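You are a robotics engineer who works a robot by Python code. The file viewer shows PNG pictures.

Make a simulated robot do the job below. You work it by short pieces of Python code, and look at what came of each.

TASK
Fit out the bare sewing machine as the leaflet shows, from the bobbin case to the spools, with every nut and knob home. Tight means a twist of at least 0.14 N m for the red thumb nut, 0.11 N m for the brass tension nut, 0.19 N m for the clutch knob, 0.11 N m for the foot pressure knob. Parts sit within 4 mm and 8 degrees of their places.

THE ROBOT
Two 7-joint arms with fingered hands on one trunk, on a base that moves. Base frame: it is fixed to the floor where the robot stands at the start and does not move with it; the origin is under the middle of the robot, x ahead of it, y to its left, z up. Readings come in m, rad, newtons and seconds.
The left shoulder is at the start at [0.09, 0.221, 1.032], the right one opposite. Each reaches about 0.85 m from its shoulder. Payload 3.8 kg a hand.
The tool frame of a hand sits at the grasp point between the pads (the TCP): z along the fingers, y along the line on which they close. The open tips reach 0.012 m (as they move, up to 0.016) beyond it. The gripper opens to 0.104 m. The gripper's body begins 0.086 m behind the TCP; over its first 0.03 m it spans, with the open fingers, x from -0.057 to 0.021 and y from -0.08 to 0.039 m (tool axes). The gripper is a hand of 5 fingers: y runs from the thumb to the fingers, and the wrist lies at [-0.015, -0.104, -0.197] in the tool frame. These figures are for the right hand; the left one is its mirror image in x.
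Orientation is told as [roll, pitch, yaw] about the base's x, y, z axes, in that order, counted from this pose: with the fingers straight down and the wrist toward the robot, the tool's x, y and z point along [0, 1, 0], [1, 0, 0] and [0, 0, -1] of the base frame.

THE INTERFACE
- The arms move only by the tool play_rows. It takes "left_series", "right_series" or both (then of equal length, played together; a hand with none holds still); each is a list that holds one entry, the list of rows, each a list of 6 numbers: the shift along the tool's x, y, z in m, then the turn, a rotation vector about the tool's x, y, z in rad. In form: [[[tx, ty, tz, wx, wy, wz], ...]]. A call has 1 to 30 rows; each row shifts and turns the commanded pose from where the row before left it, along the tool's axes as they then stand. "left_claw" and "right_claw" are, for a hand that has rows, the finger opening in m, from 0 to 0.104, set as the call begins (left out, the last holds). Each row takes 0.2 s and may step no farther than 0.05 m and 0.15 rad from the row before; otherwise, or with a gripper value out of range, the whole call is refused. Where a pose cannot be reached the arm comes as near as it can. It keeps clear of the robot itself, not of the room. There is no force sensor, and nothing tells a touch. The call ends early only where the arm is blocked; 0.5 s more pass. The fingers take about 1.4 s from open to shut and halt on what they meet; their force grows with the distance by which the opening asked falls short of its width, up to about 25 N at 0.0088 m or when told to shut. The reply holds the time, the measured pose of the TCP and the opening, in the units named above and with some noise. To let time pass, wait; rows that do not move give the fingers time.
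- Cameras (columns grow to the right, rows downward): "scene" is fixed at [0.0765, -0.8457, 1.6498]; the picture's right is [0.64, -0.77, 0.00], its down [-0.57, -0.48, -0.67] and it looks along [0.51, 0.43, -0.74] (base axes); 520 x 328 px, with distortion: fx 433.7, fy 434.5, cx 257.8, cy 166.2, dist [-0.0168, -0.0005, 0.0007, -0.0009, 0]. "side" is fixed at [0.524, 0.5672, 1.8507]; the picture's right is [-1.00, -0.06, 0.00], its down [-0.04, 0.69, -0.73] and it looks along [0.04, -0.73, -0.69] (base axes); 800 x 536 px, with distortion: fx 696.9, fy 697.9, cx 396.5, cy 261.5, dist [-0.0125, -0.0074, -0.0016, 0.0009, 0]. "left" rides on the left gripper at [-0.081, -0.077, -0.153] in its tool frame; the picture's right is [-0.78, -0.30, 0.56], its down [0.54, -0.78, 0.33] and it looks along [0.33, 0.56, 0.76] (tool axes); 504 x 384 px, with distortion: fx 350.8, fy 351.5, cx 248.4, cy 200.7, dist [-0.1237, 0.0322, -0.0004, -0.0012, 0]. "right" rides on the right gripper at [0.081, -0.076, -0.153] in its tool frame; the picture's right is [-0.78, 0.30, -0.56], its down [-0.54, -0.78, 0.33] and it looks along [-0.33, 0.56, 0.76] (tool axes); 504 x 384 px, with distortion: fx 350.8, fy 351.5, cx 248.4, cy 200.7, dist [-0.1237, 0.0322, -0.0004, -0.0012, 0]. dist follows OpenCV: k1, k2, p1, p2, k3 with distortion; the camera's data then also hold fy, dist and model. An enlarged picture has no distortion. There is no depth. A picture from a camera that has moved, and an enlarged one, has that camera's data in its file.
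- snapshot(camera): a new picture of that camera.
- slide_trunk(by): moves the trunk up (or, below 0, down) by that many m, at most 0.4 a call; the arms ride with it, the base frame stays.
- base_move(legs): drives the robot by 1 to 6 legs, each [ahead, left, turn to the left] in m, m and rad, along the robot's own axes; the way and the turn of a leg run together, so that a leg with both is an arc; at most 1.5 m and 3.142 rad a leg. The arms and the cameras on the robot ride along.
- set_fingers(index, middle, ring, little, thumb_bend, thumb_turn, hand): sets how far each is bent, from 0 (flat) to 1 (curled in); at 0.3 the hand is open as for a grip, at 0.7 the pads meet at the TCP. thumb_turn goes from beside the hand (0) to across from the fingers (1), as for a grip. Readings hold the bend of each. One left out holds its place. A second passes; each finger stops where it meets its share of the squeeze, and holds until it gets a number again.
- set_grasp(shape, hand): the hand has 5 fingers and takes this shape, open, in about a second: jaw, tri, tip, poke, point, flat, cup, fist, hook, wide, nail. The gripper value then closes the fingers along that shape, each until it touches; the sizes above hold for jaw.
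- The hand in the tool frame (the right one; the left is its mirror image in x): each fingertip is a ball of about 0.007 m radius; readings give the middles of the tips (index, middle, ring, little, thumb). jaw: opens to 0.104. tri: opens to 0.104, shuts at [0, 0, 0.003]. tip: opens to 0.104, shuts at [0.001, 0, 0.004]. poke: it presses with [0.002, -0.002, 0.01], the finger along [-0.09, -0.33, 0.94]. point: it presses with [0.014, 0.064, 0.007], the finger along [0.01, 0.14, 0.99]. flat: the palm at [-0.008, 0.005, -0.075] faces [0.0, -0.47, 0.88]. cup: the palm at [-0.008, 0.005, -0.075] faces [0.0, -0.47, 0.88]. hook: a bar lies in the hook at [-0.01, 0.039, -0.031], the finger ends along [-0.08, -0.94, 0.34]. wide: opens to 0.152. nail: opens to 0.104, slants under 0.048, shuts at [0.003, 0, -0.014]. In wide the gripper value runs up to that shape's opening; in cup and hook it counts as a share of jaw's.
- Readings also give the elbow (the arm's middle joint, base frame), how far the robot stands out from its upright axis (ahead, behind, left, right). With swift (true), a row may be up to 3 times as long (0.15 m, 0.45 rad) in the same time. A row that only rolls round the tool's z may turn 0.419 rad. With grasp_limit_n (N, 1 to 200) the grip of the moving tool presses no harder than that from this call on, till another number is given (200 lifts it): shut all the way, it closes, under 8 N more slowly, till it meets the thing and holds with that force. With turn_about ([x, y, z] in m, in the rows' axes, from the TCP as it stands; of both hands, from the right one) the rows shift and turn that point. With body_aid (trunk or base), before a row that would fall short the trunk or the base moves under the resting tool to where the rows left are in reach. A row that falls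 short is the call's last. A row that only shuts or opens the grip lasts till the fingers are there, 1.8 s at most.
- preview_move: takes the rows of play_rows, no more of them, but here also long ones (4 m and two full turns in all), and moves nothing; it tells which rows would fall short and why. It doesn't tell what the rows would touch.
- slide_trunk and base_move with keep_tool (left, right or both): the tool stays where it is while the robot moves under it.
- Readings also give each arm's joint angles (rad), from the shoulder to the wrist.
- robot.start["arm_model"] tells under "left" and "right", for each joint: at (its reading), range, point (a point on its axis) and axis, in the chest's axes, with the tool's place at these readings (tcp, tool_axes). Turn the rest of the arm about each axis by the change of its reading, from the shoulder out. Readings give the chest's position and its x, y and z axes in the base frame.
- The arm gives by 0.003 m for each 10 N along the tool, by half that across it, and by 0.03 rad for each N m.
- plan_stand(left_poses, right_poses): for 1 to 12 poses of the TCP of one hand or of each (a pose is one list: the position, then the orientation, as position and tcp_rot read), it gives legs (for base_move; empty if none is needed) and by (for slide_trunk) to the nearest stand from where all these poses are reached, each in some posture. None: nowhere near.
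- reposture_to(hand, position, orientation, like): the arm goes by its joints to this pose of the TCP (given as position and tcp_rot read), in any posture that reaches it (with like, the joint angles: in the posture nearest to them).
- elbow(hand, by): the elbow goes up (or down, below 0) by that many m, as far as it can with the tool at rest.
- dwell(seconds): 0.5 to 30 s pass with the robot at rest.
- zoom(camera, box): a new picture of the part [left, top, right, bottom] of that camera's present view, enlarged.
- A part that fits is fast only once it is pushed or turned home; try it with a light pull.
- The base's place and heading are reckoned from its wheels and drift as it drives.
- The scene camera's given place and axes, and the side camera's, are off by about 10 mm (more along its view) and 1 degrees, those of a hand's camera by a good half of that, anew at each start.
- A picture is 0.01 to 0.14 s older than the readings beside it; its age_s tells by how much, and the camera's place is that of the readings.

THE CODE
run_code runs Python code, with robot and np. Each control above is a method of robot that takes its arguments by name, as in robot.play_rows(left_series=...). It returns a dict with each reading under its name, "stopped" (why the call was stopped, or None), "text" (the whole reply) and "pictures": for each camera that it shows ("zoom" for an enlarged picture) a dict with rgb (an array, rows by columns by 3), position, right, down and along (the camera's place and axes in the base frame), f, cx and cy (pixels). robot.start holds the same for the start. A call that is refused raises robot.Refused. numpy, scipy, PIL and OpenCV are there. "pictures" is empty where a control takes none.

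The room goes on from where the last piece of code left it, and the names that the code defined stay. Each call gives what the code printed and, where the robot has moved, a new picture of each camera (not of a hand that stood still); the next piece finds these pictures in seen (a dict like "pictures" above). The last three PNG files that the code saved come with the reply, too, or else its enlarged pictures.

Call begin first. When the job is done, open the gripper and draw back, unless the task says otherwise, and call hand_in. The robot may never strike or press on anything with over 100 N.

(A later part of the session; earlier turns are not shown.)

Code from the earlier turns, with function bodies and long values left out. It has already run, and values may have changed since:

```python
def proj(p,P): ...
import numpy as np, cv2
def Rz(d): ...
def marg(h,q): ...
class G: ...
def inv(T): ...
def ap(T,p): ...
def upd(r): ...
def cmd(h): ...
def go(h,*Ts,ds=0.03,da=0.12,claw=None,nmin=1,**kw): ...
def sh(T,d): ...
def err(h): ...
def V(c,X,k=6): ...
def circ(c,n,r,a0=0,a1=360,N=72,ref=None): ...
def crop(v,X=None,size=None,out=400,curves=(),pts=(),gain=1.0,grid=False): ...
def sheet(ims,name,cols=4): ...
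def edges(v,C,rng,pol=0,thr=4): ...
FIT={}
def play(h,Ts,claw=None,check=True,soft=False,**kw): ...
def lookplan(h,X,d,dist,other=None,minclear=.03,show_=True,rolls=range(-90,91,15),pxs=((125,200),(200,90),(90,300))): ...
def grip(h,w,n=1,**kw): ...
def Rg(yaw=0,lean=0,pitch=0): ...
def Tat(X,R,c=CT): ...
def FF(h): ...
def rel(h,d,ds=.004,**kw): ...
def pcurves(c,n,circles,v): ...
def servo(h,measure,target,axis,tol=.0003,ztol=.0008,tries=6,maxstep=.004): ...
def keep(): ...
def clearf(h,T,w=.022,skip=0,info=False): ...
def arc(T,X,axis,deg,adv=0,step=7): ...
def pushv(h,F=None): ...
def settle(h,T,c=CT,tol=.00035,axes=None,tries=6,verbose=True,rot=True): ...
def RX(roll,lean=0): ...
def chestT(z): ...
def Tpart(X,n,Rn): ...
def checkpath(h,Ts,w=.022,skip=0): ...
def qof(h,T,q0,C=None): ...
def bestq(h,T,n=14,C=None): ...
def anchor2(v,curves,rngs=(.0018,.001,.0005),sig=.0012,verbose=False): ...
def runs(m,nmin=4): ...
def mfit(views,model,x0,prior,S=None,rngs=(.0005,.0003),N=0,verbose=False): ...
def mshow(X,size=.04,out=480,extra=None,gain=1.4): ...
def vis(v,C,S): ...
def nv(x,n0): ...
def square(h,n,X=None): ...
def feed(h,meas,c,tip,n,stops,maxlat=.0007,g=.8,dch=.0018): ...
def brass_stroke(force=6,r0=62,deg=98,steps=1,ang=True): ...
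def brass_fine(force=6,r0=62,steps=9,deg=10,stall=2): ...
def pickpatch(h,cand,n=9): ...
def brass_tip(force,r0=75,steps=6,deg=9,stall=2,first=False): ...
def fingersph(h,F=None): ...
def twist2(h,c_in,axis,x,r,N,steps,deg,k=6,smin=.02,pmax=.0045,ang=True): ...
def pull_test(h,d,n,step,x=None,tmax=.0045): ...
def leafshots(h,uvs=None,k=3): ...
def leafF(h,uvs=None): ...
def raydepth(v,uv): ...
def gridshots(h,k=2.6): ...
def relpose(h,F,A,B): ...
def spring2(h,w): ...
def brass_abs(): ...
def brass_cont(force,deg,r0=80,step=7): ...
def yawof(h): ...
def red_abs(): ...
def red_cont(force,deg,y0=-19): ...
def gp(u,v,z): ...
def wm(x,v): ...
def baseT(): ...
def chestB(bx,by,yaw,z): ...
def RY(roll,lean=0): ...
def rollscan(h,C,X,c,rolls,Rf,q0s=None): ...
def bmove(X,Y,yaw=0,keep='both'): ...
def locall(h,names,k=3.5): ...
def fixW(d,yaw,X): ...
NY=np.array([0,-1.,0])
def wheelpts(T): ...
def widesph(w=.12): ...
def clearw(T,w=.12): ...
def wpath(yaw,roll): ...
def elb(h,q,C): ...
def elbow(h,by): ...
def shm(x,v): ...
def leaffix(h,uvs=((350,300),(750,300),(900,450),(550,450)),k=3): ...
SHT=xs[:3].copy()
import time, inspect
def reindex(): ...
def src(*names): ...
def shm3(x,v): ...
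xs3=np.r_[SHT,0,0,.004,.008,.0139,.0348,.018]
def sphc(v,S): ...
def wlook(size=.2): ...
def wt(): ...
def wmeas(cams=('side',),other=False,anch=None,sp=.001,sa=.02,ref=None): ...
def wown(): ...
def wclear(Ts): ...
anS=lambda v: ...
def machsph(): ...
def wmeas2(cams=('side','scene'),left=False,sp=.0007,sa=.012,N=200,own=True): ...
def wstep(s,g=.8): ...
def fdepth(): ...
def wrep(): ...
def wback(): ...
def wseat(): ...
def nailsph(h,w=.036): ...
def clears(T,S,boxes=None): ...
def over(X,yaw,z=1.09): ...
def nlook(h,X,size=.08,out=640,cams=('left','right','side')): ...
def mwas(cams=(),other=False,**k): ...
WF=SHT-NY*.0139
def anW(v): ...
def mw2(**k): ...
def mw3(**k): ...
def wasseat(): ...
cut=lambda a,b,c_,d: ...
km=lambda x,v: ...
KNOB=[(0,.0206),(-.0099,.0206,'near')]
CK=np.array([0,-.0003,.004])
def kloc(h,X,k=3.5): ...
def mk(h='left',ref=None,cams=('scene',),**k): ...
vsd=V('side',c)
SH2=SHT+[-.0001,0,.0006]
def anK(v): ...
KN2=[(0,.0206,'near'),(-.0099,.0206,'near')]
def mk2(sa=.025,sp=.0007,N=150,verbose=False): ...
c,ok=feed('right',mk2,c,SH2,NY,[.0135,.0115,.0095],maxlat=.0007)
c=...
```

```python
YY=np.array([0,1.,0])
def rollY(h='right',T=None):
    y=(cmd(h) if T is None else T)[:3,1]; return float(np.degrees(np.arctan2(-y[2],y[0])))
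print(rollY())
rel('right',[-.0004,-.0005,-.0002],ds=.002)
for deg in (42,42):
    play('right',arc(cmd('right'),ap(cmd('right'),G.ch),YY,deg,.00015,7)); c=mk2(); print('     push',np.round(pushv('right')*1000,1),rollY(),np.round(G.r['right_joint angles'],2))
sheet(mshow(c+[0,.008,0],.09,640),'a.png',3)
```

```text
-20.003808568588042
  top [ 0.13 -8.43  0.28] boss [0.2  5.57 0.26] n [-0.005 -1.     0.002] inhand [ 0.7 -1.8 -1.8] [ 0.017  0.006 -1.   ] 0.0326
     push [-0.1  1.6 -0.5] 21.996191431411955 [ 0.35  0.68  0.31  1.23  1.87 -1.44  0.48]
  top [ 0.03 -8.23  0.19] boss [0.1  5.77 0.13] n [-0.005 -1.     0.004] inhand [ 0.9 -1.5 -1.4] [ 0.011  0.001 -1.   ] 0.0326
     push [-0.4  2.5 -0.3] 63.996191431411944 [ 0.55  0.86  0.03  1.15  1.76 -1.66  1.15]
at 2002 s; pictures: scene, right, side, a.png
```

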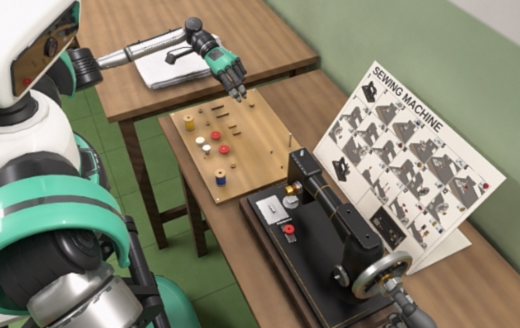

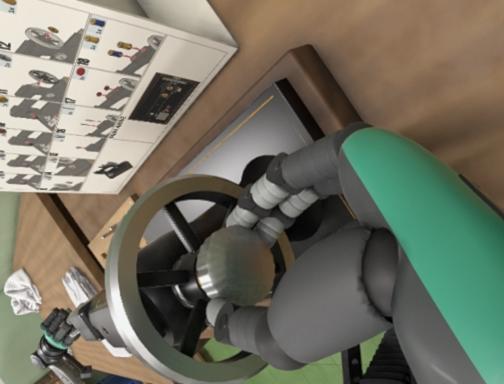

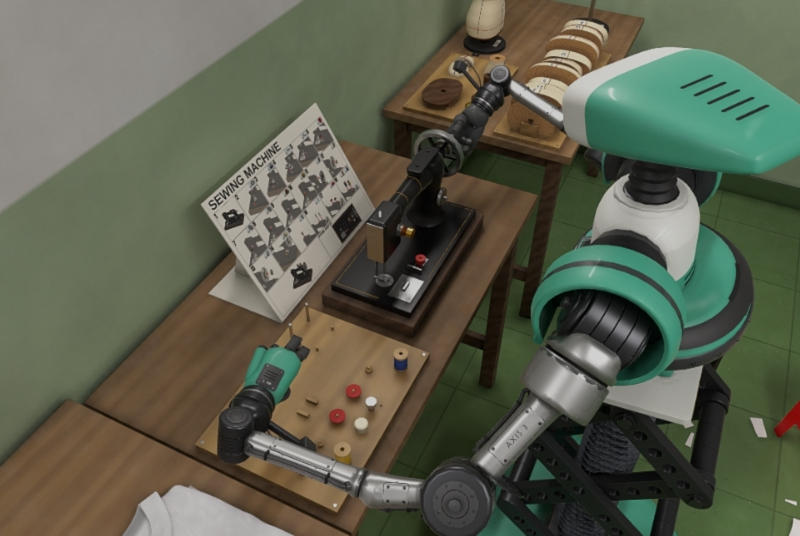

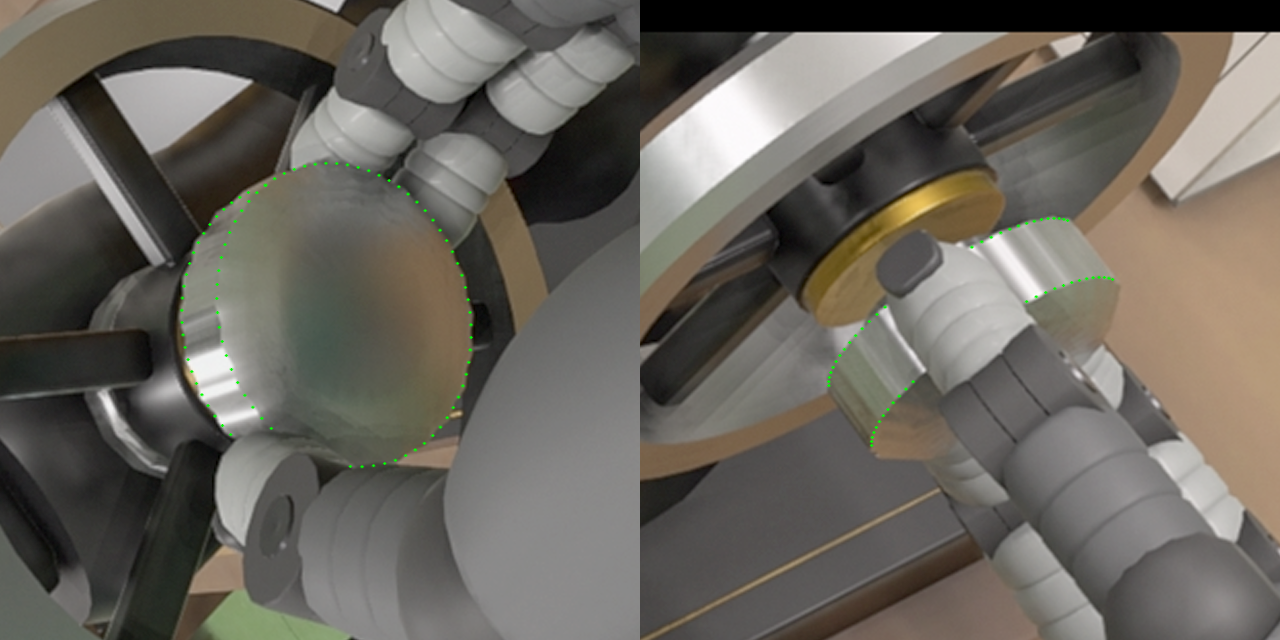

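```python
for d in (-.0025,-.0012,-.0012):
    rel('right',[0,d,0],ds=.0015,nmin=2); c=mk2(); pv=pushv('right'); print('     push',np.round(pv*1000,1))
    if (c-SH2)[1]<-.0092: break
rel('right',[0,-pv[1],0],ds=.0015,nmin=2); c=mk2(); print(np.round(pushv('right')*1000,1))
```

```text
top [ 0.15 -8.07  0.03] boss [0.22 5.93 0.04] n [-0.005 -1.    -0.   ] inhand [ 1.1 -1.5 -1. ] [ 0.006  0.004 -1.   ] 0.0326
     push [-0.4 -0.2 -0.7]
  top [ 0.14 -8.09  0.08] boss [0.21 5.91 0.08] n [-0.005 -1.     0.   ] inhand [ 1.2 -1.5 -0.9] [ 0.006  0.004 -1.   ] 0.0325
     push [-0.2 -1.3 -0.7]
  top [ 0.2  -8.14  0.18] boss [0.28 5.86 0.22] n [-0.006 -1.    -0.003] inhand [ 1.2 -1.7 -1. ] [ 0.004  0.006 -1.   ] 0.0321
     push [-0.8 -2.9 -1.3]
  top [ 0.23 -8.04  0.17] boss [0.28 5.96 0.3 ] n [-0.003 -1.    -0.009] inhand [ 1.9 -2.  -1.6] [ 0.005  0.013 -1.   ] 0.0325
[-0.  -0.7 -0. ]
at 2004 s; pictures: scene, side, 4730_zoom.png, 4735_zoom.png, 4736_zoom.png
```

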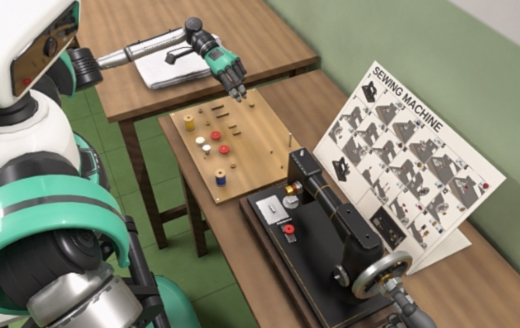

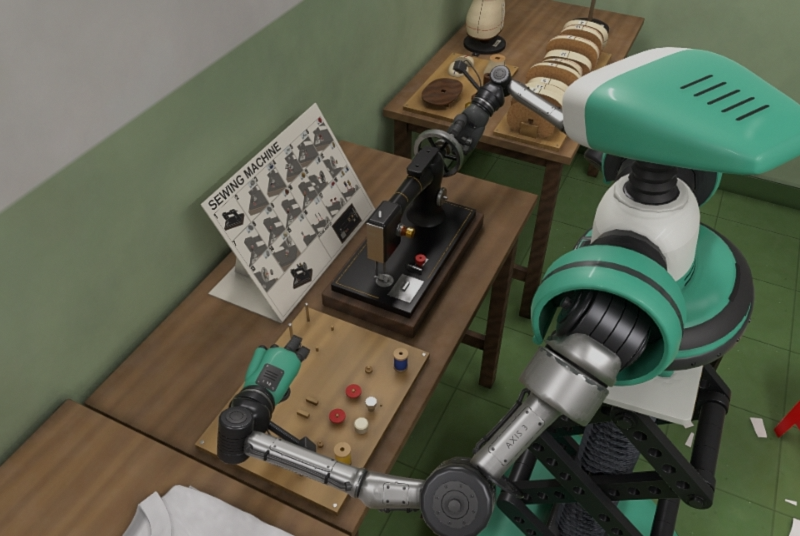

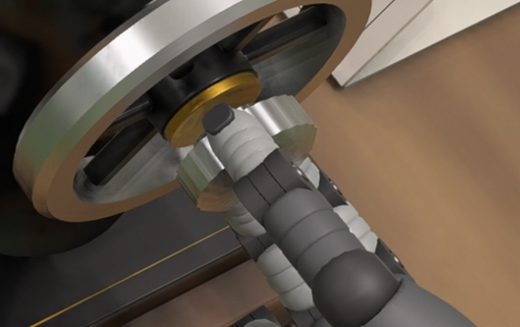

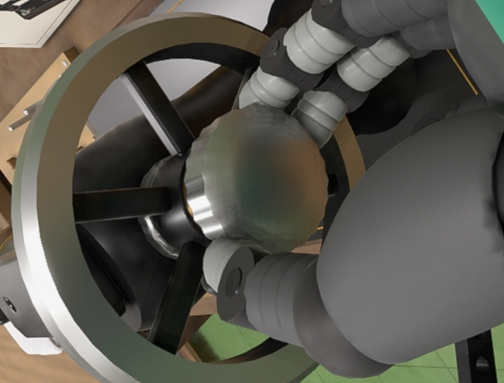

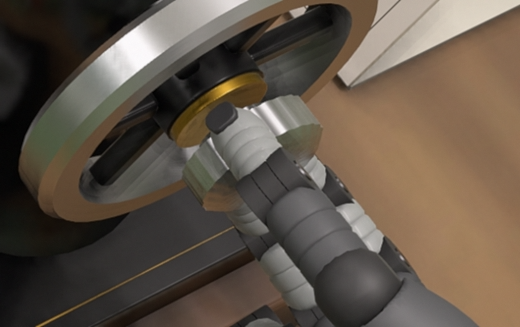

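```python
CKH=np.array([.0003,-.0014,-.001]); G.ky=(G.c-SH2)[1]
def ktop(): return SH2+[0,G.ky,0.0001]
def kpos():
    X=ktop(); v=V('scene',X)
    x=mfit([v],lambda x,v:pcurves(SH2+[x[1],x[0],.0001],NY,KN2,v),[G.ky,0],[.0003,.0002],fingersph('right'),N=60,rngs=(.0006,.0004)); G.ky=x[0]; G.kv=v; return x[0]
def kreset(r0=-25,w=.050):
    h='right'; grip(h,w,n=1); 
    Ts=arc(cmd(h),ktop(),YY,r0-rollY(),0,8); play(h,Ts)
    settle(h,Tat(ktop()+[.0003,0,0],RY(r0),CKH),c=CKH,tol=.0006,tries=3,verbose=False); return kpos()
def kstroke(deg=90,force=8,step=8):
    h='right'; grip(h,0.0,grasp_limit_n=force)
    play(h,arc(cmd(h),ktop(),YY,deg,.00125*deg/360,step)); t=np.array(G.r[h+'_fingertips']); G.ky+=.00125*deg/360*.5
    return np.round(pushv(h)*1000,1),np.round(t[[0,1,4]]*1000,1).tolist()
y=kreset(); print(round(y*1000,2))
for k in range(3):
    o=kstroke(); y=kreset(); print(k,round(y*1000,2),*o)
sheet(mshow(ktop(),.09,640),'a.png',3)
```

```text
-8.15
0 -7.85 [0.6 0.1 0.3] [[9.9, 21.6, 3.7], [-9.1, 23.0, 4.0], [-0.3, -26.9, 3.0]]
1 -7.57 [ 0.6 -0.2  0.1] [[10.0, 21.9, 3.3], [-9.3, 21.7, 4.7], [-0.1, -27.1, 2.9]]
2 -7.21 [0.3 0.6 0.7] [[8.3, 22.7, 3.7], [-9.0, 22.9, 3.4], [-0.7, -26.9, 2.8]]
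at 2039 s; pictures: scene, right, side, a.png
```

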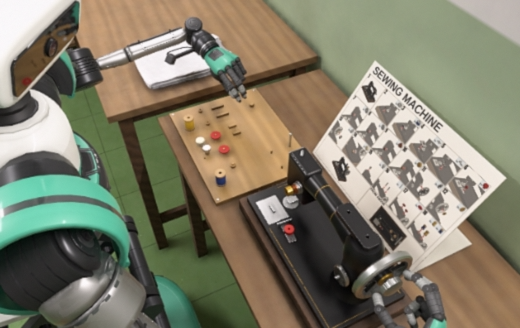

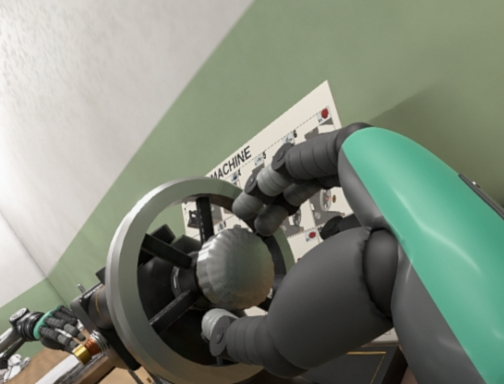

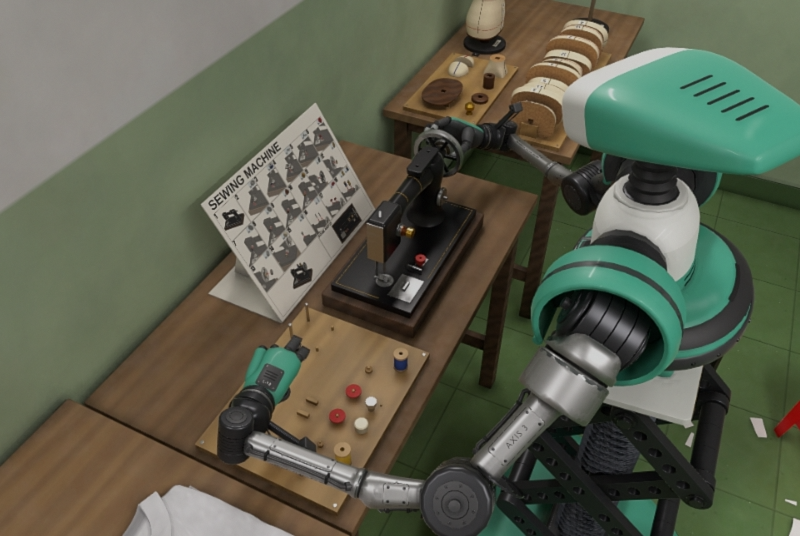

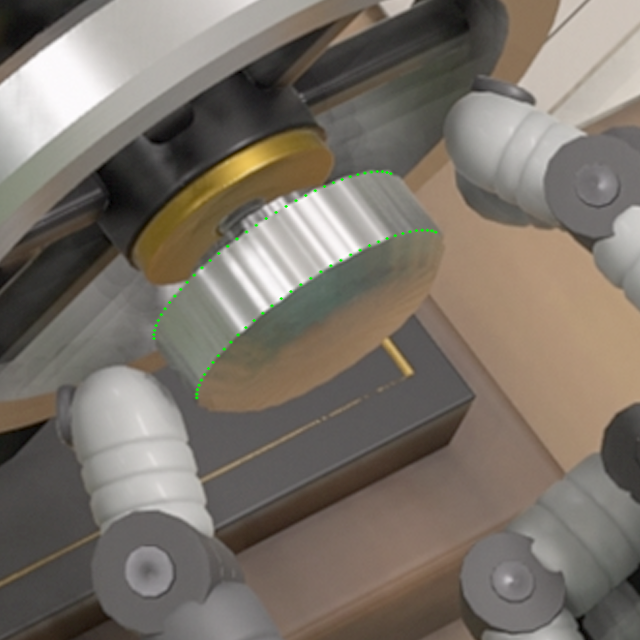

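```python
yp=G.ky
for k in range(12):
    o=kstroke(); y=kreset(); print(k,round(y*1000,2),*o)
    if y>-.0039 or y-yp<.00012: break
    yp=y
sheet(mshow(ktop(),.09,640),'a.png',3); print(np.round(G.r['right_joint angles'],2))
```

```text
0 -6.93 [ 1.3 -0.2 -0.1] [[8.6, 20.8, 4.7], [-9.1, 20.5, 3.8], [-0.2, -27.8, 2.6]]
1 -6.61 [-0.3  0.6 -0.3] [[8.9, 21.1, 4.5], [-8.8, 21.9, 2.6], [-1.6, -27.7, 2.4]]
2 -6.29 [-1.2  0.1 -1.4] [[9.0, 21.9, 5.4], [-9.3, 22.5, 3.6], [0.1, -28.0, 3.1]]
3 -5.94 [ 0.9  0.5 -1.2] [[8.0, 22.3, 3.1], [-9.2, 21.4, 3.7], [-0.7, -27.6, 2.9]]
4 -5.62 [ 0.5 -0.2 -0.9] [[8.1, 22.6, 3.9], [-8.6, 22.4, 3.9], [-1.1, -27.1, 2.7]]
5 -5.37 [ 0.5 -1.4 -1. ] [[8.9, 22.0, 4.5], [-7.6, 22.2, 3.8], [0.1, -28.2, 3.3]]
6 -5.06 [-0.2 -0.5 -0.6] [[9.4, 21.5, 4.6], [-9.3, 21.1, 4.4], [-0.8, -28.4, 3.0]]
7 -4.77 [-1.3  1.1 -1.3] [[9.7, 22.2, 4.1], [-9.1, 22.8, 3.5], [0.9, -27.2, 2.8]]
8 -4.45 [ 0.5 -1.  -1.1] [[8.5, 22.0, 4.1], [-8.9, 20.7, 3.7], [1.7, -27.5, 2.6]]
9 -4.14 [-1.3 -0.2 -0.7] [[8.7, 21.8, 3.2], [-9.1, 22.7, 3.8], [1.1, -26.3, 2.8]]
10 -3.87 [-0.1 -0.4 -1.3] [[8.9, 21.5, 3.6], [-8.8, 22.2, 3.0], [0.5, -26.7, 3.0]]
[ 0.51  0.55  0.34  0.89  2.16 -1.58 -0.45]
at 2148 s; pictures: scene, right, side, a.png
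```

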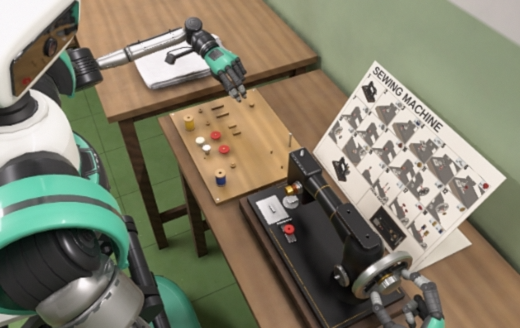

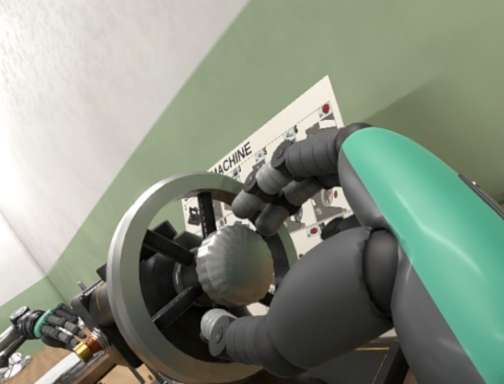

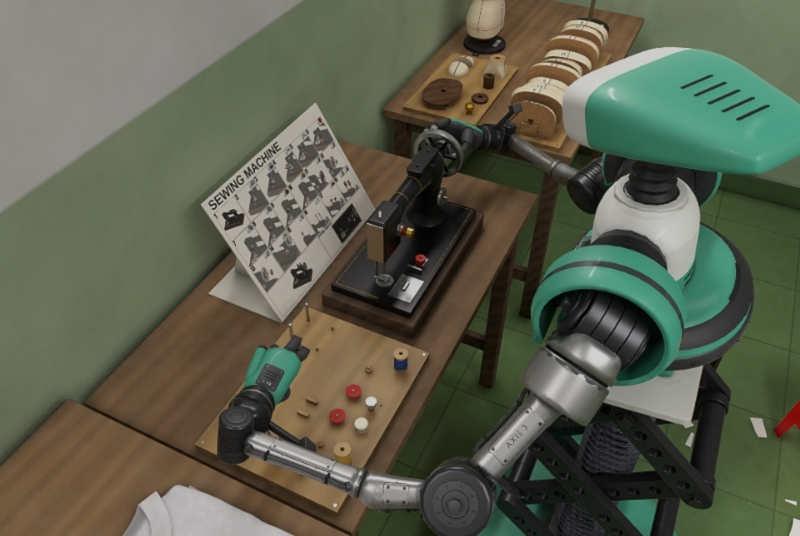

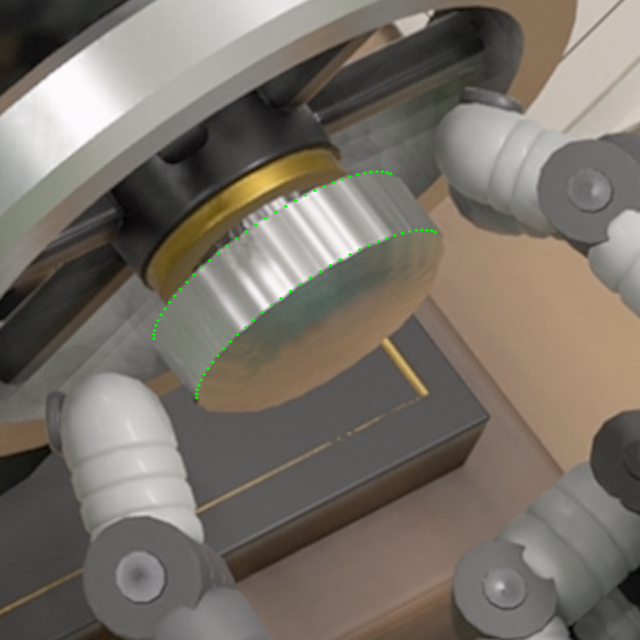

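```python
def flute(v,c,n,N=None,r=.0206,dzs=(0,-.0099),S=None):
    rows=[];dd=[]
    t=np.radians(np.arange(0,360,1.))
    for j,dz in enumerate(dzs):
        C=circ(c+n*dz,n,r,0,359,360,[1,0,0]); 
        rad=C-(c+n*dz); near=rad@(v['position']-c)>0
        p,nr,ok,sc=edges(v,C,.0008); q=proj(v,C); 
        out=np.sum((proj(v,C+rad*.01)-q)*nr,1); d=np.sum((p-q)*nr,1)*sc*np.sign(out)
        if S is not None: ok&=vis(v,C,S)
        ok&=near if (j==1 or v['cam']=='scene') else np.ones(360,bool)
        if ok.sum()<30: continue
        B=np.c_[np.ones(360),np.cos(t),np.sin(t),np.cos(2*t),np.sin(2*t)][ok]; d=d[ok]; d=d-B@np.linalg.lstsq(B,d,rcond=None)[0]
        k=abs(d)<.5; rows.append(t[ok][k]); dd.append(d[k])
    t=np.concatenate(rows); d=np.concatenate(dd)
    if N is None: return [(n_,round(float(abs(np.mean(d*np.exp(1j*n_*t)))*2),3)) for n_ in range(16,33)]
    z=np.mean(d*np.exp(1j*N*t))*2; return round(float(-np.degrees(np.angle(z))/N%(360/N)),2),round(float(abs(z)),3)
X=ktop(); v=V('right',X,3.6); v=anchor2(v,[C[i:j] for C in pcurves(X,NY,KNOB,v) for i,j in runs(vis(v,C,fingersph('right')))],verbose=True)
print(flute(v,X,NY,S=fingersph('right'))); vs_=V('scene',X); print(flute(vs_,X,NY,S=fingersph('right')))
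sheet([crop(v,X,.06,640,gain=1.3),crop(vs_,X,.06,640)],'a.png')
```

```text
anch right [ 0.14 -0.11 -0.1 ] 63 98
[(16, 0.021), (17, 0.021), (18, 0.019), (19, 0.022), (20, 0.009), (21, 0.018), (22, 0.021), (23, 0.053), (24, 0.201), (25, 0.085), (26, 0.018), (27, 0.012), (28, 0.02), (29, 0.019), (30, 0.017), (31, 0.006), (32, 0.007)]
[(16, 0.024), (17, 0.011), (18, 0.027), (19, 0.027), (20, 0.025), (21, 0.041), (22, 0.012), (23, 0.07), (24, 0.073), (25, 0.021), (26, 0.025), (27, 0.013), (28, 0.015), (29, 0.018), (30, 0.021), (31, 0.018), (32, 0.012)]
at 2148 s; pictures: a.png
```

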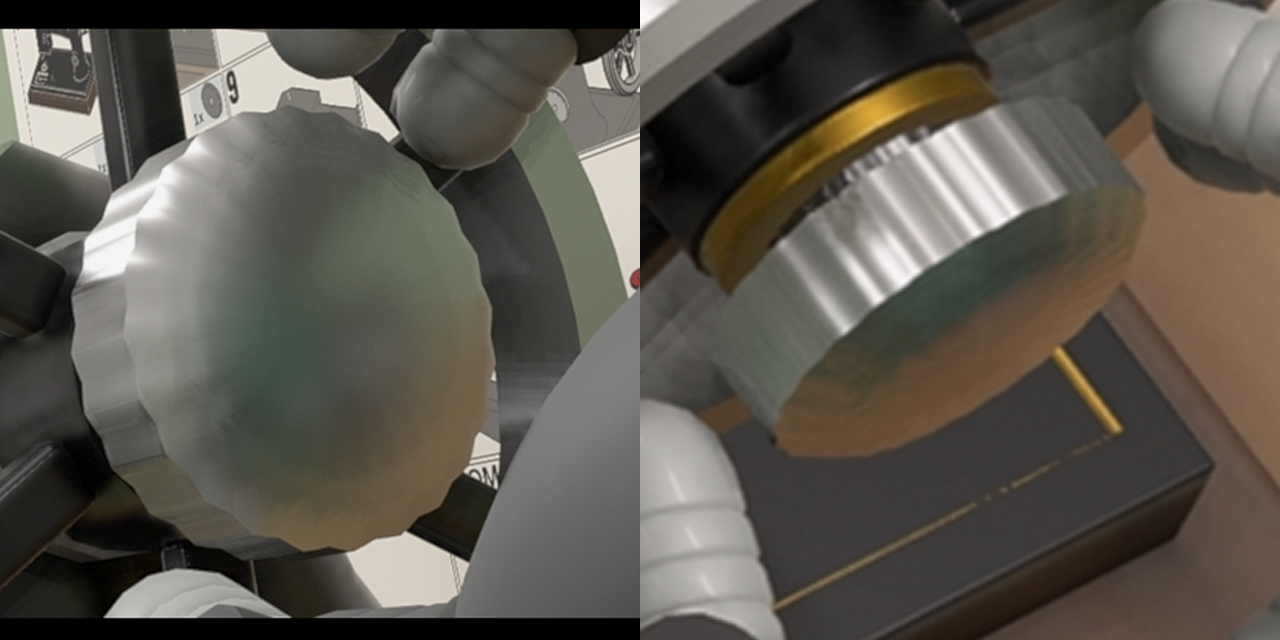

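```python
def kang():
    X=ktop(); S=fingersph('right'); v=V('right',X,3.6); v=anchor2(v,[C[i:j] for C in pcurves(X,NY,KNOB,v) for i,j in runs(vis(v,C,S))])
    a,amp=flute(v,X,NY,24,S=S); return round((-a)%15,2),amp
def ktrack(force,n=9,d=10):
    h='right'; grip(h,0.0,grasp_limit_n=force); a0,amp=kang(); out=[]
    for k in range(n):
        play(h,arc(cmd(h),ktop(),YY,d,.00125*d/360,5)); a,amp=kang(); da=(a-a0+2.5)%15-2.5; a0=a; out.append(round(da,1))
        if len(out)>=2 and out[-1]<2.5 and out[-2]<2.5: break
    print('steps',out,amp,np.round(pushv(h)*1000,1),np.round(np.array(G.r[h+'_fingertips'])[[0,1,4]]*1000,1).tolist(),err(h)[1]); return out
for k in range(3):
    out=ktrack(6); y=kreset(); print(round(y*1000,2),kang())
    if out[-1]<5: break
sheet(mshow(ktop(),.09,640),'a.png',3)
```

```text
steps [7.1, 4.8, 5.1, 5.3, 4.8, 4.6, 4.8, 5.4, 5.2] 0.172 [0.1 1.5 0.1] [[9.0, 24.0, 3.6], [-7.3, 22.7, 4.3], [0.9, -25.5, 2.4]] [ 0.2  -0.2  -0.06]
-3.57 (13.66, 0.203)
steps [10.6, 8.6, 9.4, -1.8, -0.4] 0.187 [-0.2 -0.1 -1. ] [[9.1, 22.4, 4.0], [-9.2, 23.1, 3.6], [-2.6, -25.0, 3.5]] [ 0.07 -0.5   0.17]
-3.5 (9.97, 0.207)
at 2173 s; pictures: scene, side, a.png
```

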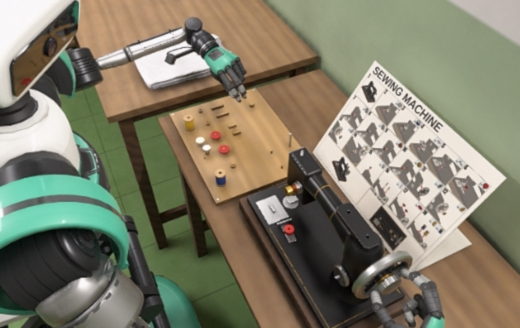

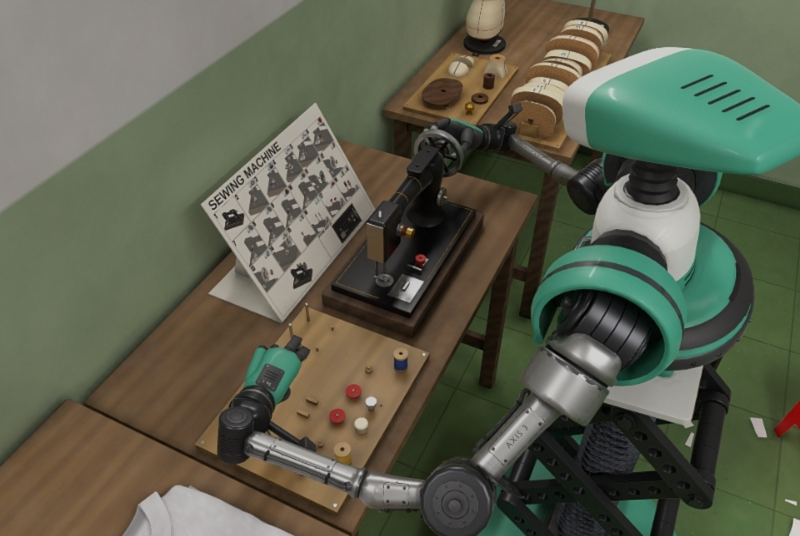

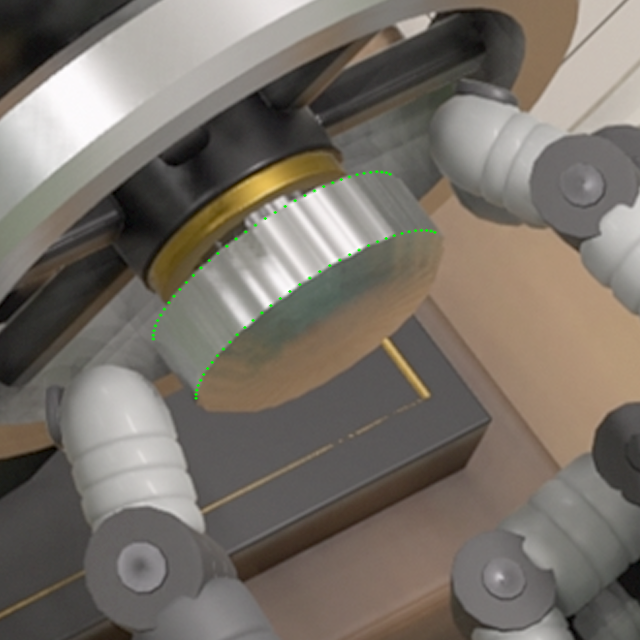

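```python
def kang():
    X=ktop(); S=fingersph('right'); v=V('right',X,3.6); v=anchor2(v,[C[i:j] for C in pcurves(X,NY,KNOB,v) for i,j in runs(vis(v,C,S))])
    a,amp=flute(v,X,NY,24,S=S); return round(a%15,2),amp
def ktight(force,deg=22,r0=0):
    h='right'; a0=kang()[0]; grip(h,0.0,grasp_limit_n=force); upd(robot.dwell(seconds=.5)); a1=kang()[0]
    play(h,arc(cmd(h),ktop(),YY,deg,0,5)); a2=kang()[0]; t=np.round(np.array(G.r[h+'_fingertips'])[[0,1,4]]*1000,1).tolist(); pv=np.round(pushv(h)*1000,1); e1=err(h)[1]
    y=kreset(r0); a3=kang()[0]; f=lambda a:round((a-a0+2.5)%15-2.5,1)
    print(force,'closed',f(a1),'end',f(a2),'released',f(a3),'y',round(y*1000,2),t,pv,e1)
kreset(0)
ktight(6,18); ktight(9,20); ktight(9,20)
```

```text
6 closed 0.1 end 0.0 released 0.0 y -3.49 [[8.8, 23.5, 4.3], [-9.0, 21.7, 3.5], [-3.3, -26.0, 3.4]] [ 0.5 -0.7  0.3] [ 0.09 -0.17  0.13]
9 closed 0.0 end 0.1 released 0.0 y -3.49 [[8.8, 23.1, 3.9], [-8.7, 21.8, 2.5], [-4.5, -24.5, 1.7]] [ 1.6 -0.8  0.5] [-0.31 -0.14  0.01]
9 closed -0.0 end -0.0 released 0.2 y -3.48 [[8.9, 22.3, 3.8], [-8.4, 20.9, 2.5], [-4.4, -25.0, 2.2]] [-0.6 -0.6  0.8] [-0.14 -0.44  0.06]
at 2196 s; pictures: scene, right, side, 5094_zoom.png, 5109_zoom.png, 5110_zoom.png
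```

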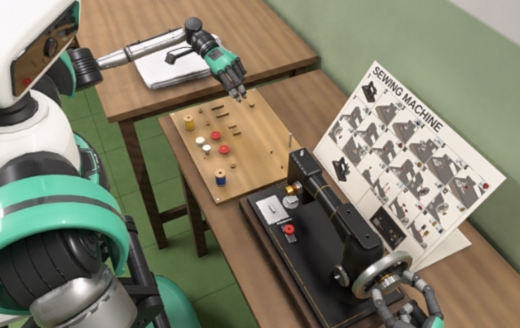

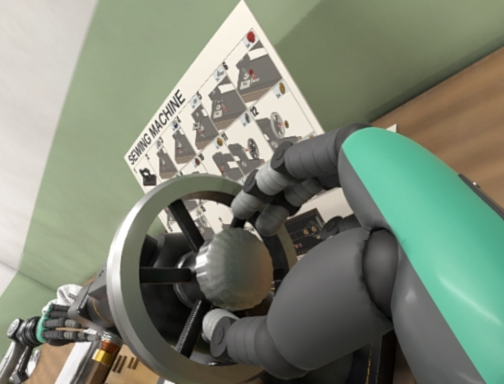

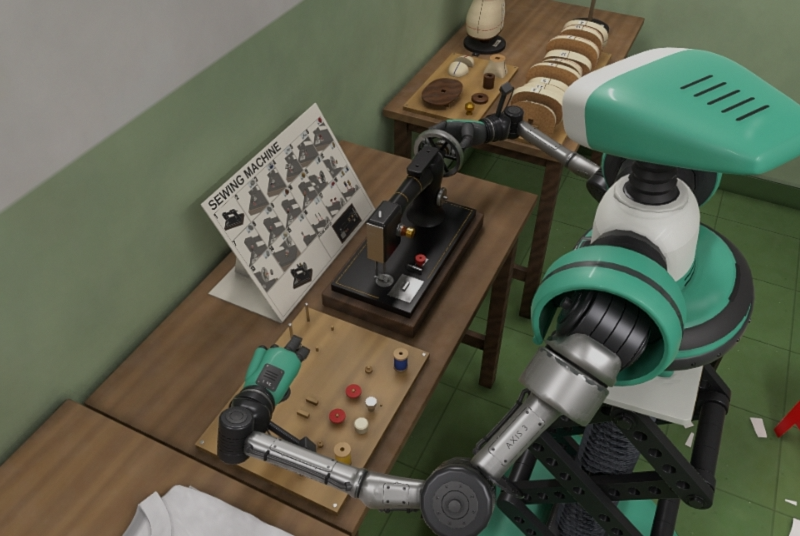

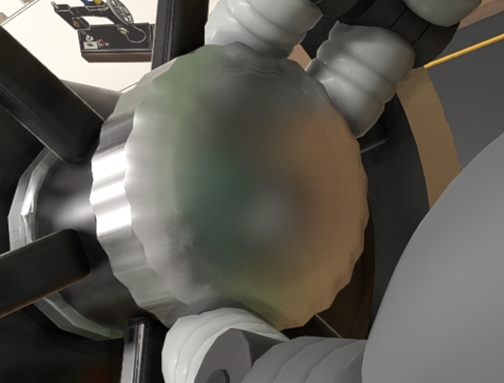

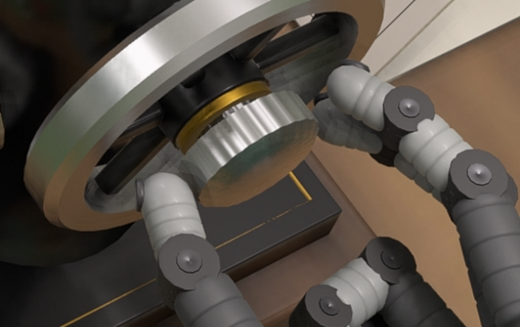

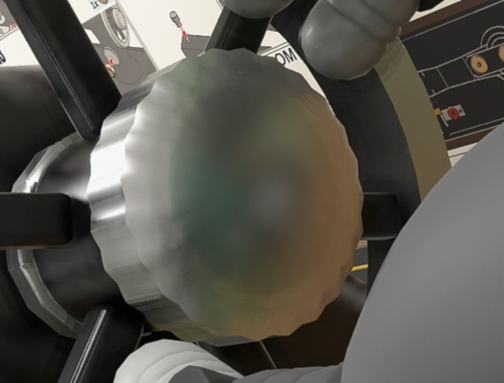

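```python
ktight(12,32); ktight(12,32)
```

```text
12 closed -0.3 end 2.3 released 2.1 y -3.5 [[9.7, 21.2, 3.7], [-8.6, 19.7, 3.2], [-5.1, -25.6, 2.3]] [-0.1 -1.8  0.8] [-0.25 -0.19 -0.43]
12 closed 0.0 end 0.3 released 0.5 y -3.49 [[9.1, 21.7, 4.9], [-8.7, 20.9, 2.7], [-7.1, -23.5, 2.0]] [ 1.1 -1.4  1.7] [ 0.15 -0.57  0.05]
at 2212 s; pictures: scene, side, 5141_zoom.png, 5153_zoom.png, 5154_zoom.png
```

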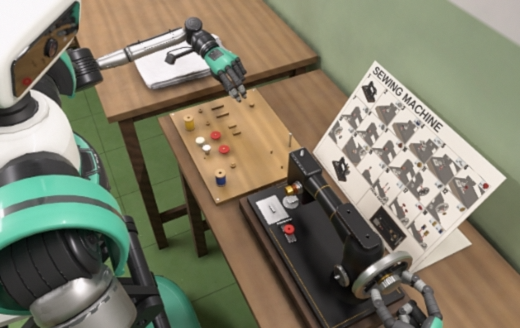

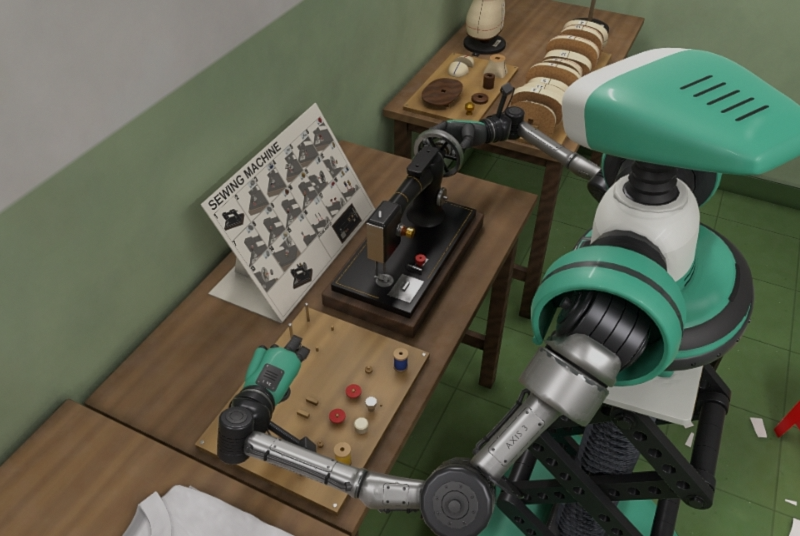

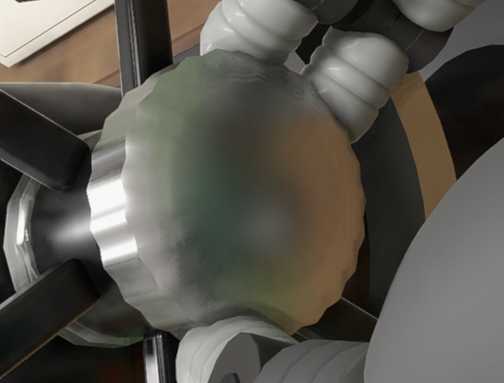

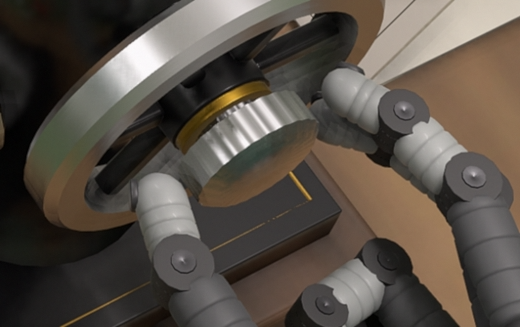

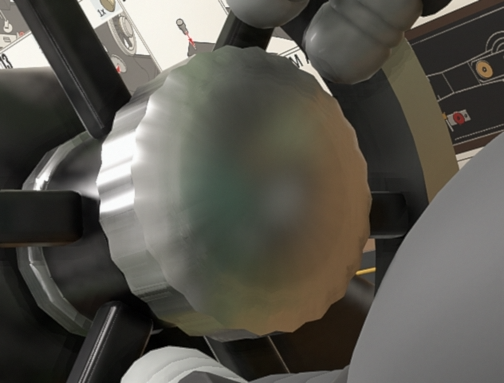

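```python
grip('right',0.0,grasp_limit_n=12); upd(robot.dwell(seconds=.5)); print(np.round(pushv('right')*1000,1))
ims=pull_test('right',NY,4,.0015,tmax=.003)
pv=pushv('right'); rel('right',[0,-pv[1],0],ds=.003); grip('right',.052,n=2); print(kpos(),kang())
```

```text
[-0.8 -0.4 -0.3]
cmd 1.5 hand 0.13 lag 1.37 tips moved [0.1 0.1 0.1] pushv [-0.3 -1.6 -0.2] [0.02 0.03 0.01] [[9.7, 23.0, 4.0], [-8.3, 22.9, 3.8], [0.4, -26.1, 3.2]]
cmd 3.0 hand 0.67 lag 2.33 tips moved [0.6 0.6 0.7] pushv [-0.4 -2.8 -0.7] [-0.01  0.    0.06] [[9.7, 23.0, 4.0], [-8.3, 22.9, 3.8], [0.4, -26.1, 3.2]]
cmd 4.5 hand 0.72 lag 3.78 tips moved [0.7 0.7 0.8] pushv [-0.3 -4.  -0.8] [-0.06  0.03  0.09] [[9.7, 23.0, 4.0], [-8.3, 22.9, 3.8], [0.4, -26.1, 3.2]]
cmd 6.0 hand 0.91 lag 5.09 tips moved [0.8 0.8 1. ] pushv [ 0.5 -5.5 -0.8] [-0.05 -0.03  0.2 ] [[9.7, 23.0, 4.0], [-8.3, 22.9, 3.8], [0.4, -26.1, 3.2]]
-0.0034850511228360294 (7.82, 0.176)
at 2218 s; pictures: scene, side, 5176_zoom.png, 5177_zoom.png
```

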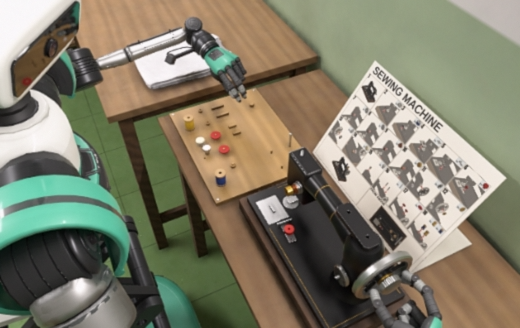

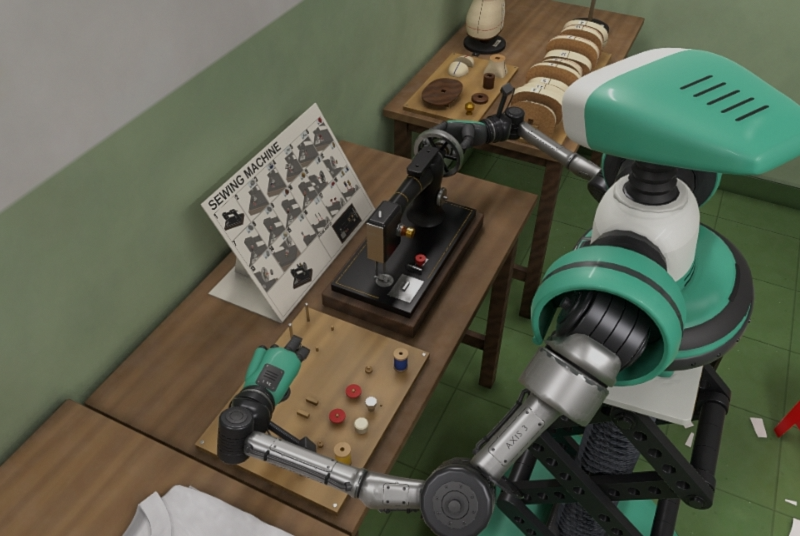

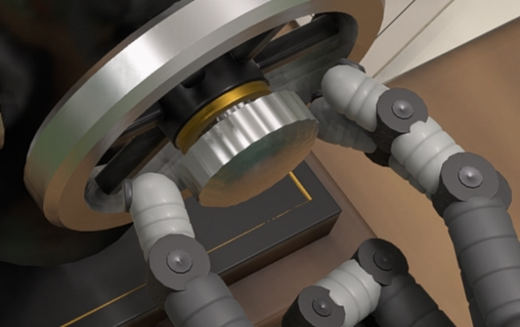

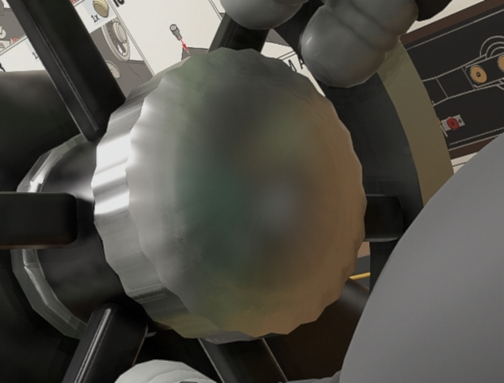

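```python
rel('right',[0,-.05,0],ds=.012); keep()
G.box+=[([.733,-.537,.93],[.776,-.515,.973])]
DP=np.array([.7048,-.4499,.8833]); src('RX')
for dx in (0,-.06,-.12):
  for z in (1.08,1.17,1.25):
    C=sh(chestT(z),[dx,0,0])
    for h in ('left','right'):
        print(dx,z,h,rollscan(h,C,DP,CK,(-120,-90,-60,-30,0,30,60,90,120),RX))
```

```text
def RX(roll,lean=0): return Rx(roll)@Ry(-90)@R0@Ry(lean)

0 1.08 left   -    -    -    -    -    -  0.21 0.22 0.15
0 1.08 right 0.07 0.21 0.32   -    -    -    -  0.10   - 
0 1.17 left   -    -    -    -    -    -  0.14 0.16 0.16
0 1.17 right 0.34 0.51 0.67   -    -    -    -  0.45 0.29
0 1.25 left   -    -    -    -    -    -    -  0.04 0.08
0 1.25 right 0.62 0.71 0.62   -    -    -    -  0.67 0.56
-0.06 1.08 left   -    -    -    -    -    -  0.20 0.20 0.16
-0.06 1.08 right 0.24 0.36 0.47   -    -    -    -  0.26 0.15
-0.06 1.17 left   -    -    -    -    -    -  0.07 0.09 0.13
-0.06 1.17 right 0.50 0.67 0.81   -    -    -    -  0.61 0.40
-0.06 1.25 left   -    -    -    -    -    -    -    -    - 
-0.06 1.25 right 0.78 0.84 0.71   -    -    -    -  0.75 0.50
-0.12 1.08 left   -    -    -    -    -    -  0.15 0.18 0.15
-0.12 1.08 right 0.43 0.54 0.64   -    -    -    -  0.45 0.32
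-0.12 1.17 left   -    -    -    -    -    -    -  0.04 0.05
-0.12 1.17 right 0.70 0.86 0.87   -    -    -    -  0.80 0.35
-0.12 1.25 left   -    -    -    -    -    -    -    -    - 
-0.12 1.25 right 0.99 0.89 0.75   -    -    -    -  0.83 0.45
at 2219 s; pictures: scene, right, side
```

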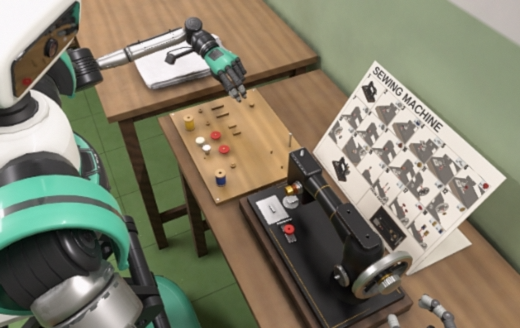

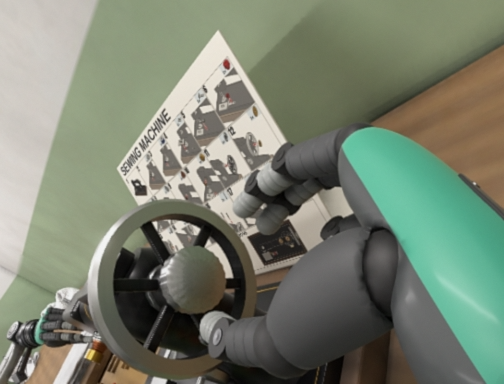

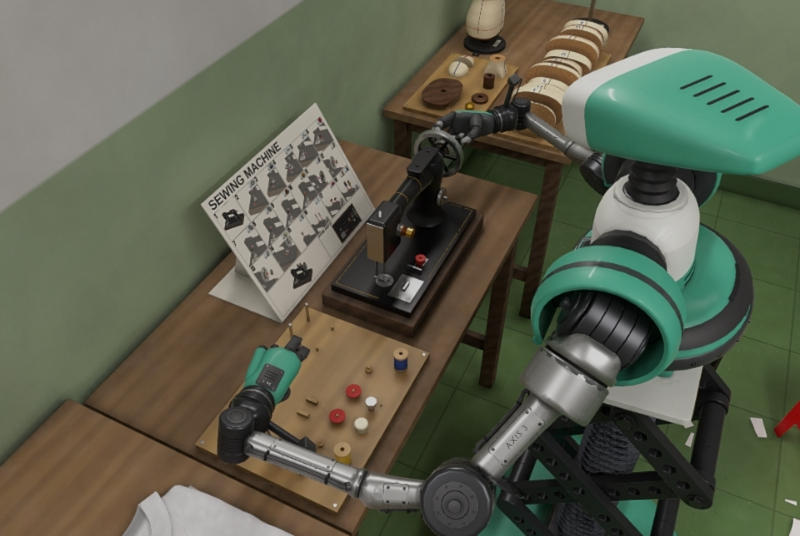

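```python
CR=FIT['cream'][:3].copy()
Td=Tat(DP-[.05,0,0],RX(-85),CK)
rt=[Tat([.70,-.63,.97],RY(0),CK),Tat([.63,-.56,.94],Rz(-45)@RY(0),CK),Td]
print(checkpath('right',rt,w=.05)); print(clearf('right',Tat(DP+[.004,0,0],RX(-85),CK),.036,.03,True),clearf('right',Tat(DP+[.004,0,0],RX(-70),CK),.036,.03,True),clearf('right',Tat(DP+[.004,0,0],RX(-100),CK),.036,.03,True))
for yaw in (20,35,50,65):
    T=Tat(CR-[0,0,.005],Rg(yaw),CK); qs=bestq('right',T,5); print('R',yaw,[round(marg('right',q),2) for q in qs[:2]],np.round(qs[0],2) if qs else None,clearf('right',T,.036,.035,True))
TL=lookplan('left',CR,[-.1,-.75,-.6],.24,minclear=.03)
```

```text
no track
False
(0.0027, [83, -80, -162]) (-0.0128, [83, -80, -162]) (0.0048, [2, 30, -3])
R 20 [np.float64(0.04), np.float64(0.04)] [ 0.71 -0.36 -1.24  1.23 -0.07 -1.37  0.96] (0.0002, [3, 35, -10])
R 35 [np.float64(0.11), np.float64(0.04)] [ 1.47 -0.29 -1.94  1.29 -2.37  0.98 -1.79] (0.0012, [3, 35, -10])
R 50 [np.float64(0.18), np.float64(0.14)] [ 1.44 -0.22 -1.89  1.31 -2.31  0.83 -2.12] (0.0006, [0, -37, -16])
R 65 [np.float64(0.23)] [ 1.4  -0.18 -1.82  1.27 -2.14  0.72 -2.57] (-0.0043, [0, -37, -16])
look [0.03  0.657 0.113 0.196] (90, (125, 200)) left p=[0.7058 0.1384 0.8366] rpy=[   1.5  -26.  -103.2]
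at 2219 s; pictures: none, as the robot has not moved
```

```python
H1=np.array([.7545,-.3893,.9945]); H2=np.array([.7539,-.4487,.9948]); PS=np.array([.7549,-.2168,.994])
tg={'cream':CR,'press':FIT['press'][:3],'yellow':np.array([.6278,.1852,.81]),'pin1':np.array([.8518,-.011,.815]),'pin2':np.array([.852,-.07,.815]),'felt2':np.array([.678,.112,.77]),'PS':PS,'H1':H1+[0,0,.05],'H2':H2+[0,0,.05]}
t0=time.time()
qR=np.array([1.0,.08,-1.18,1.37,.67,-1.06,.27]); qR2=np.array([.78,1.,-.3,2.1,1.27,-1.34,.71]); qL=np.array([.62,.77,-.63,1.75,1.2,-1.14,-.62])
print(np.round(np.array([[j['range'] for j in robot.start['arm_model'][h]['joints']] for h in ('left','right')]),2).tolist() if 'joints' in robot.start['arm_model']['left'] else robot.start['arm_model']['left'].keys())
def mq(h,T,C):
    qs=[qof(h,T,q,C) for q in ((qR,qR2) if h=='right' else (qL,))]; qs=[marg(h,q) for q in qs if q is not None]
    return '%.2f'%max(qs) if qs else ' -  '
for dy,z in ((0,1.17),(.1,1.17),(.1,1.24)):
    C=sh(chestT(z),[0,dy,0]); print('dy',dy,'z',z)
    for k,X in tg.items():
        print(f'  {k:7s} R',*[mq('right',Tat(X,Rg(y),CK),C) for y in (0,30,60,90)],' L',*[mq('left',Tat(X,Rg(y),CK),C) for y in (0,-30,-60,-90)])
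    print('  dial R',rollscan('right',C,DP,CK,(-110,80,90,105),RX))
print(time.time()-t0)
```

```text
dict_keys(['at', 'range', 'point', 'axis', 'slides', 'tcp', 'tool_axes'])
dy 0 z 1.17
  cream   R  -   0.14 0.23 0.20  L 0.20 0.31 0.50 0.70
  press   R 0.12 0.29 0.38 0.36  L 0.16 0.26 0.43 0.63
  yellow  R  -    -    -    -    L 0.24 0.40 0.57 0.72
  pin1    R 0.10 0.24 0.19  -    L 0.74 0.90 0.81 0.56
  pin2    R 0.33 0.44 0.42  -    L 0.70 0.81 0.78 0.62
  felt2   R  -   0.08 0.16 0.07  L 0.38 0.50 0.70 0.69
  PS      R 0.25 0.51 0.62 0.51  L 0.12 0.37 0.51 0.45
  H1      R 0.35 0.56 0.53 0.30  L 0.05 0.07 0.13 0.06
  H2      R 0.44 0.62 0.51 0.23  L  -    -    -    -  
  dial R 0.40 0.51 0.45 0.37
dy 0.1 z 1.17
  cream   R 0.32 0.47 0.56 0.55  L 0.18 0.24 0.39 0.59
  press   R 0.31 0.61 0.70 0.69  L 0.20 0.23 0.37 0.57
  yellow  R 0.05 0.23 0.32 0.30  L 0.13 0.24 0.42 0.61
  pin1    R 0.46 0.56 0.55 0.16  L 0.61 0.72 0.71 0.56
  pin2    R 0.63 0.72 0.70 0.49  L 0.46 0.59 0.58 0.41
  felt2   R 0.28 0.43 0.50 0.46  L 0.37 0.43 0.60 0.74
  PS      R 0.35 0.52 0.64 0.46  L 0.15 0.31 0.37 0.32
  H1      R 0.53 0.65 0.48 0.18  L  -    -    -    -  
  H2      R 0.64 0.66 0.41 0.09  L  -    -    -    -  
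  dial R 0.62 0.53 0.47 0.38
dy 0.1 z 1.24
  cream   R 0.29 0.45 0.53 0.49  L 0.41 0.46 0.61 0.81
  press   R 0.44 0.60 0.67 0.64  L 0.42 0.45 0.59 0.78
  yellow  R  -   0.20 0.29 0.24  L 0.34 0.44 0.62 0.82
  pin1    R 0.35 0.46 0.37  -    L 0.53 0.64 0.59  -  
  pin2    R 0.53 0.63 0.56  -    L 0.38 0.50 0.45  -  
  felt2   R 0.22 0.38 0.44 0.36  L 0.60 0.67 0.83 0.82
  PS      R 0.51 0.60 0.80 0.58  L 0.16 0.32 0.38 0.31
  H1      R 0.58 0.74 0.64 0.31  L  -    -    -    -  
  H2      R 0.67 0.86 0.58 0.22  L  -    -    -    -  
  dial R 0.82 0.68 0.70 0.59
5.555614948272705
at 2219 s; pictures: none, as the robot has not moved
```

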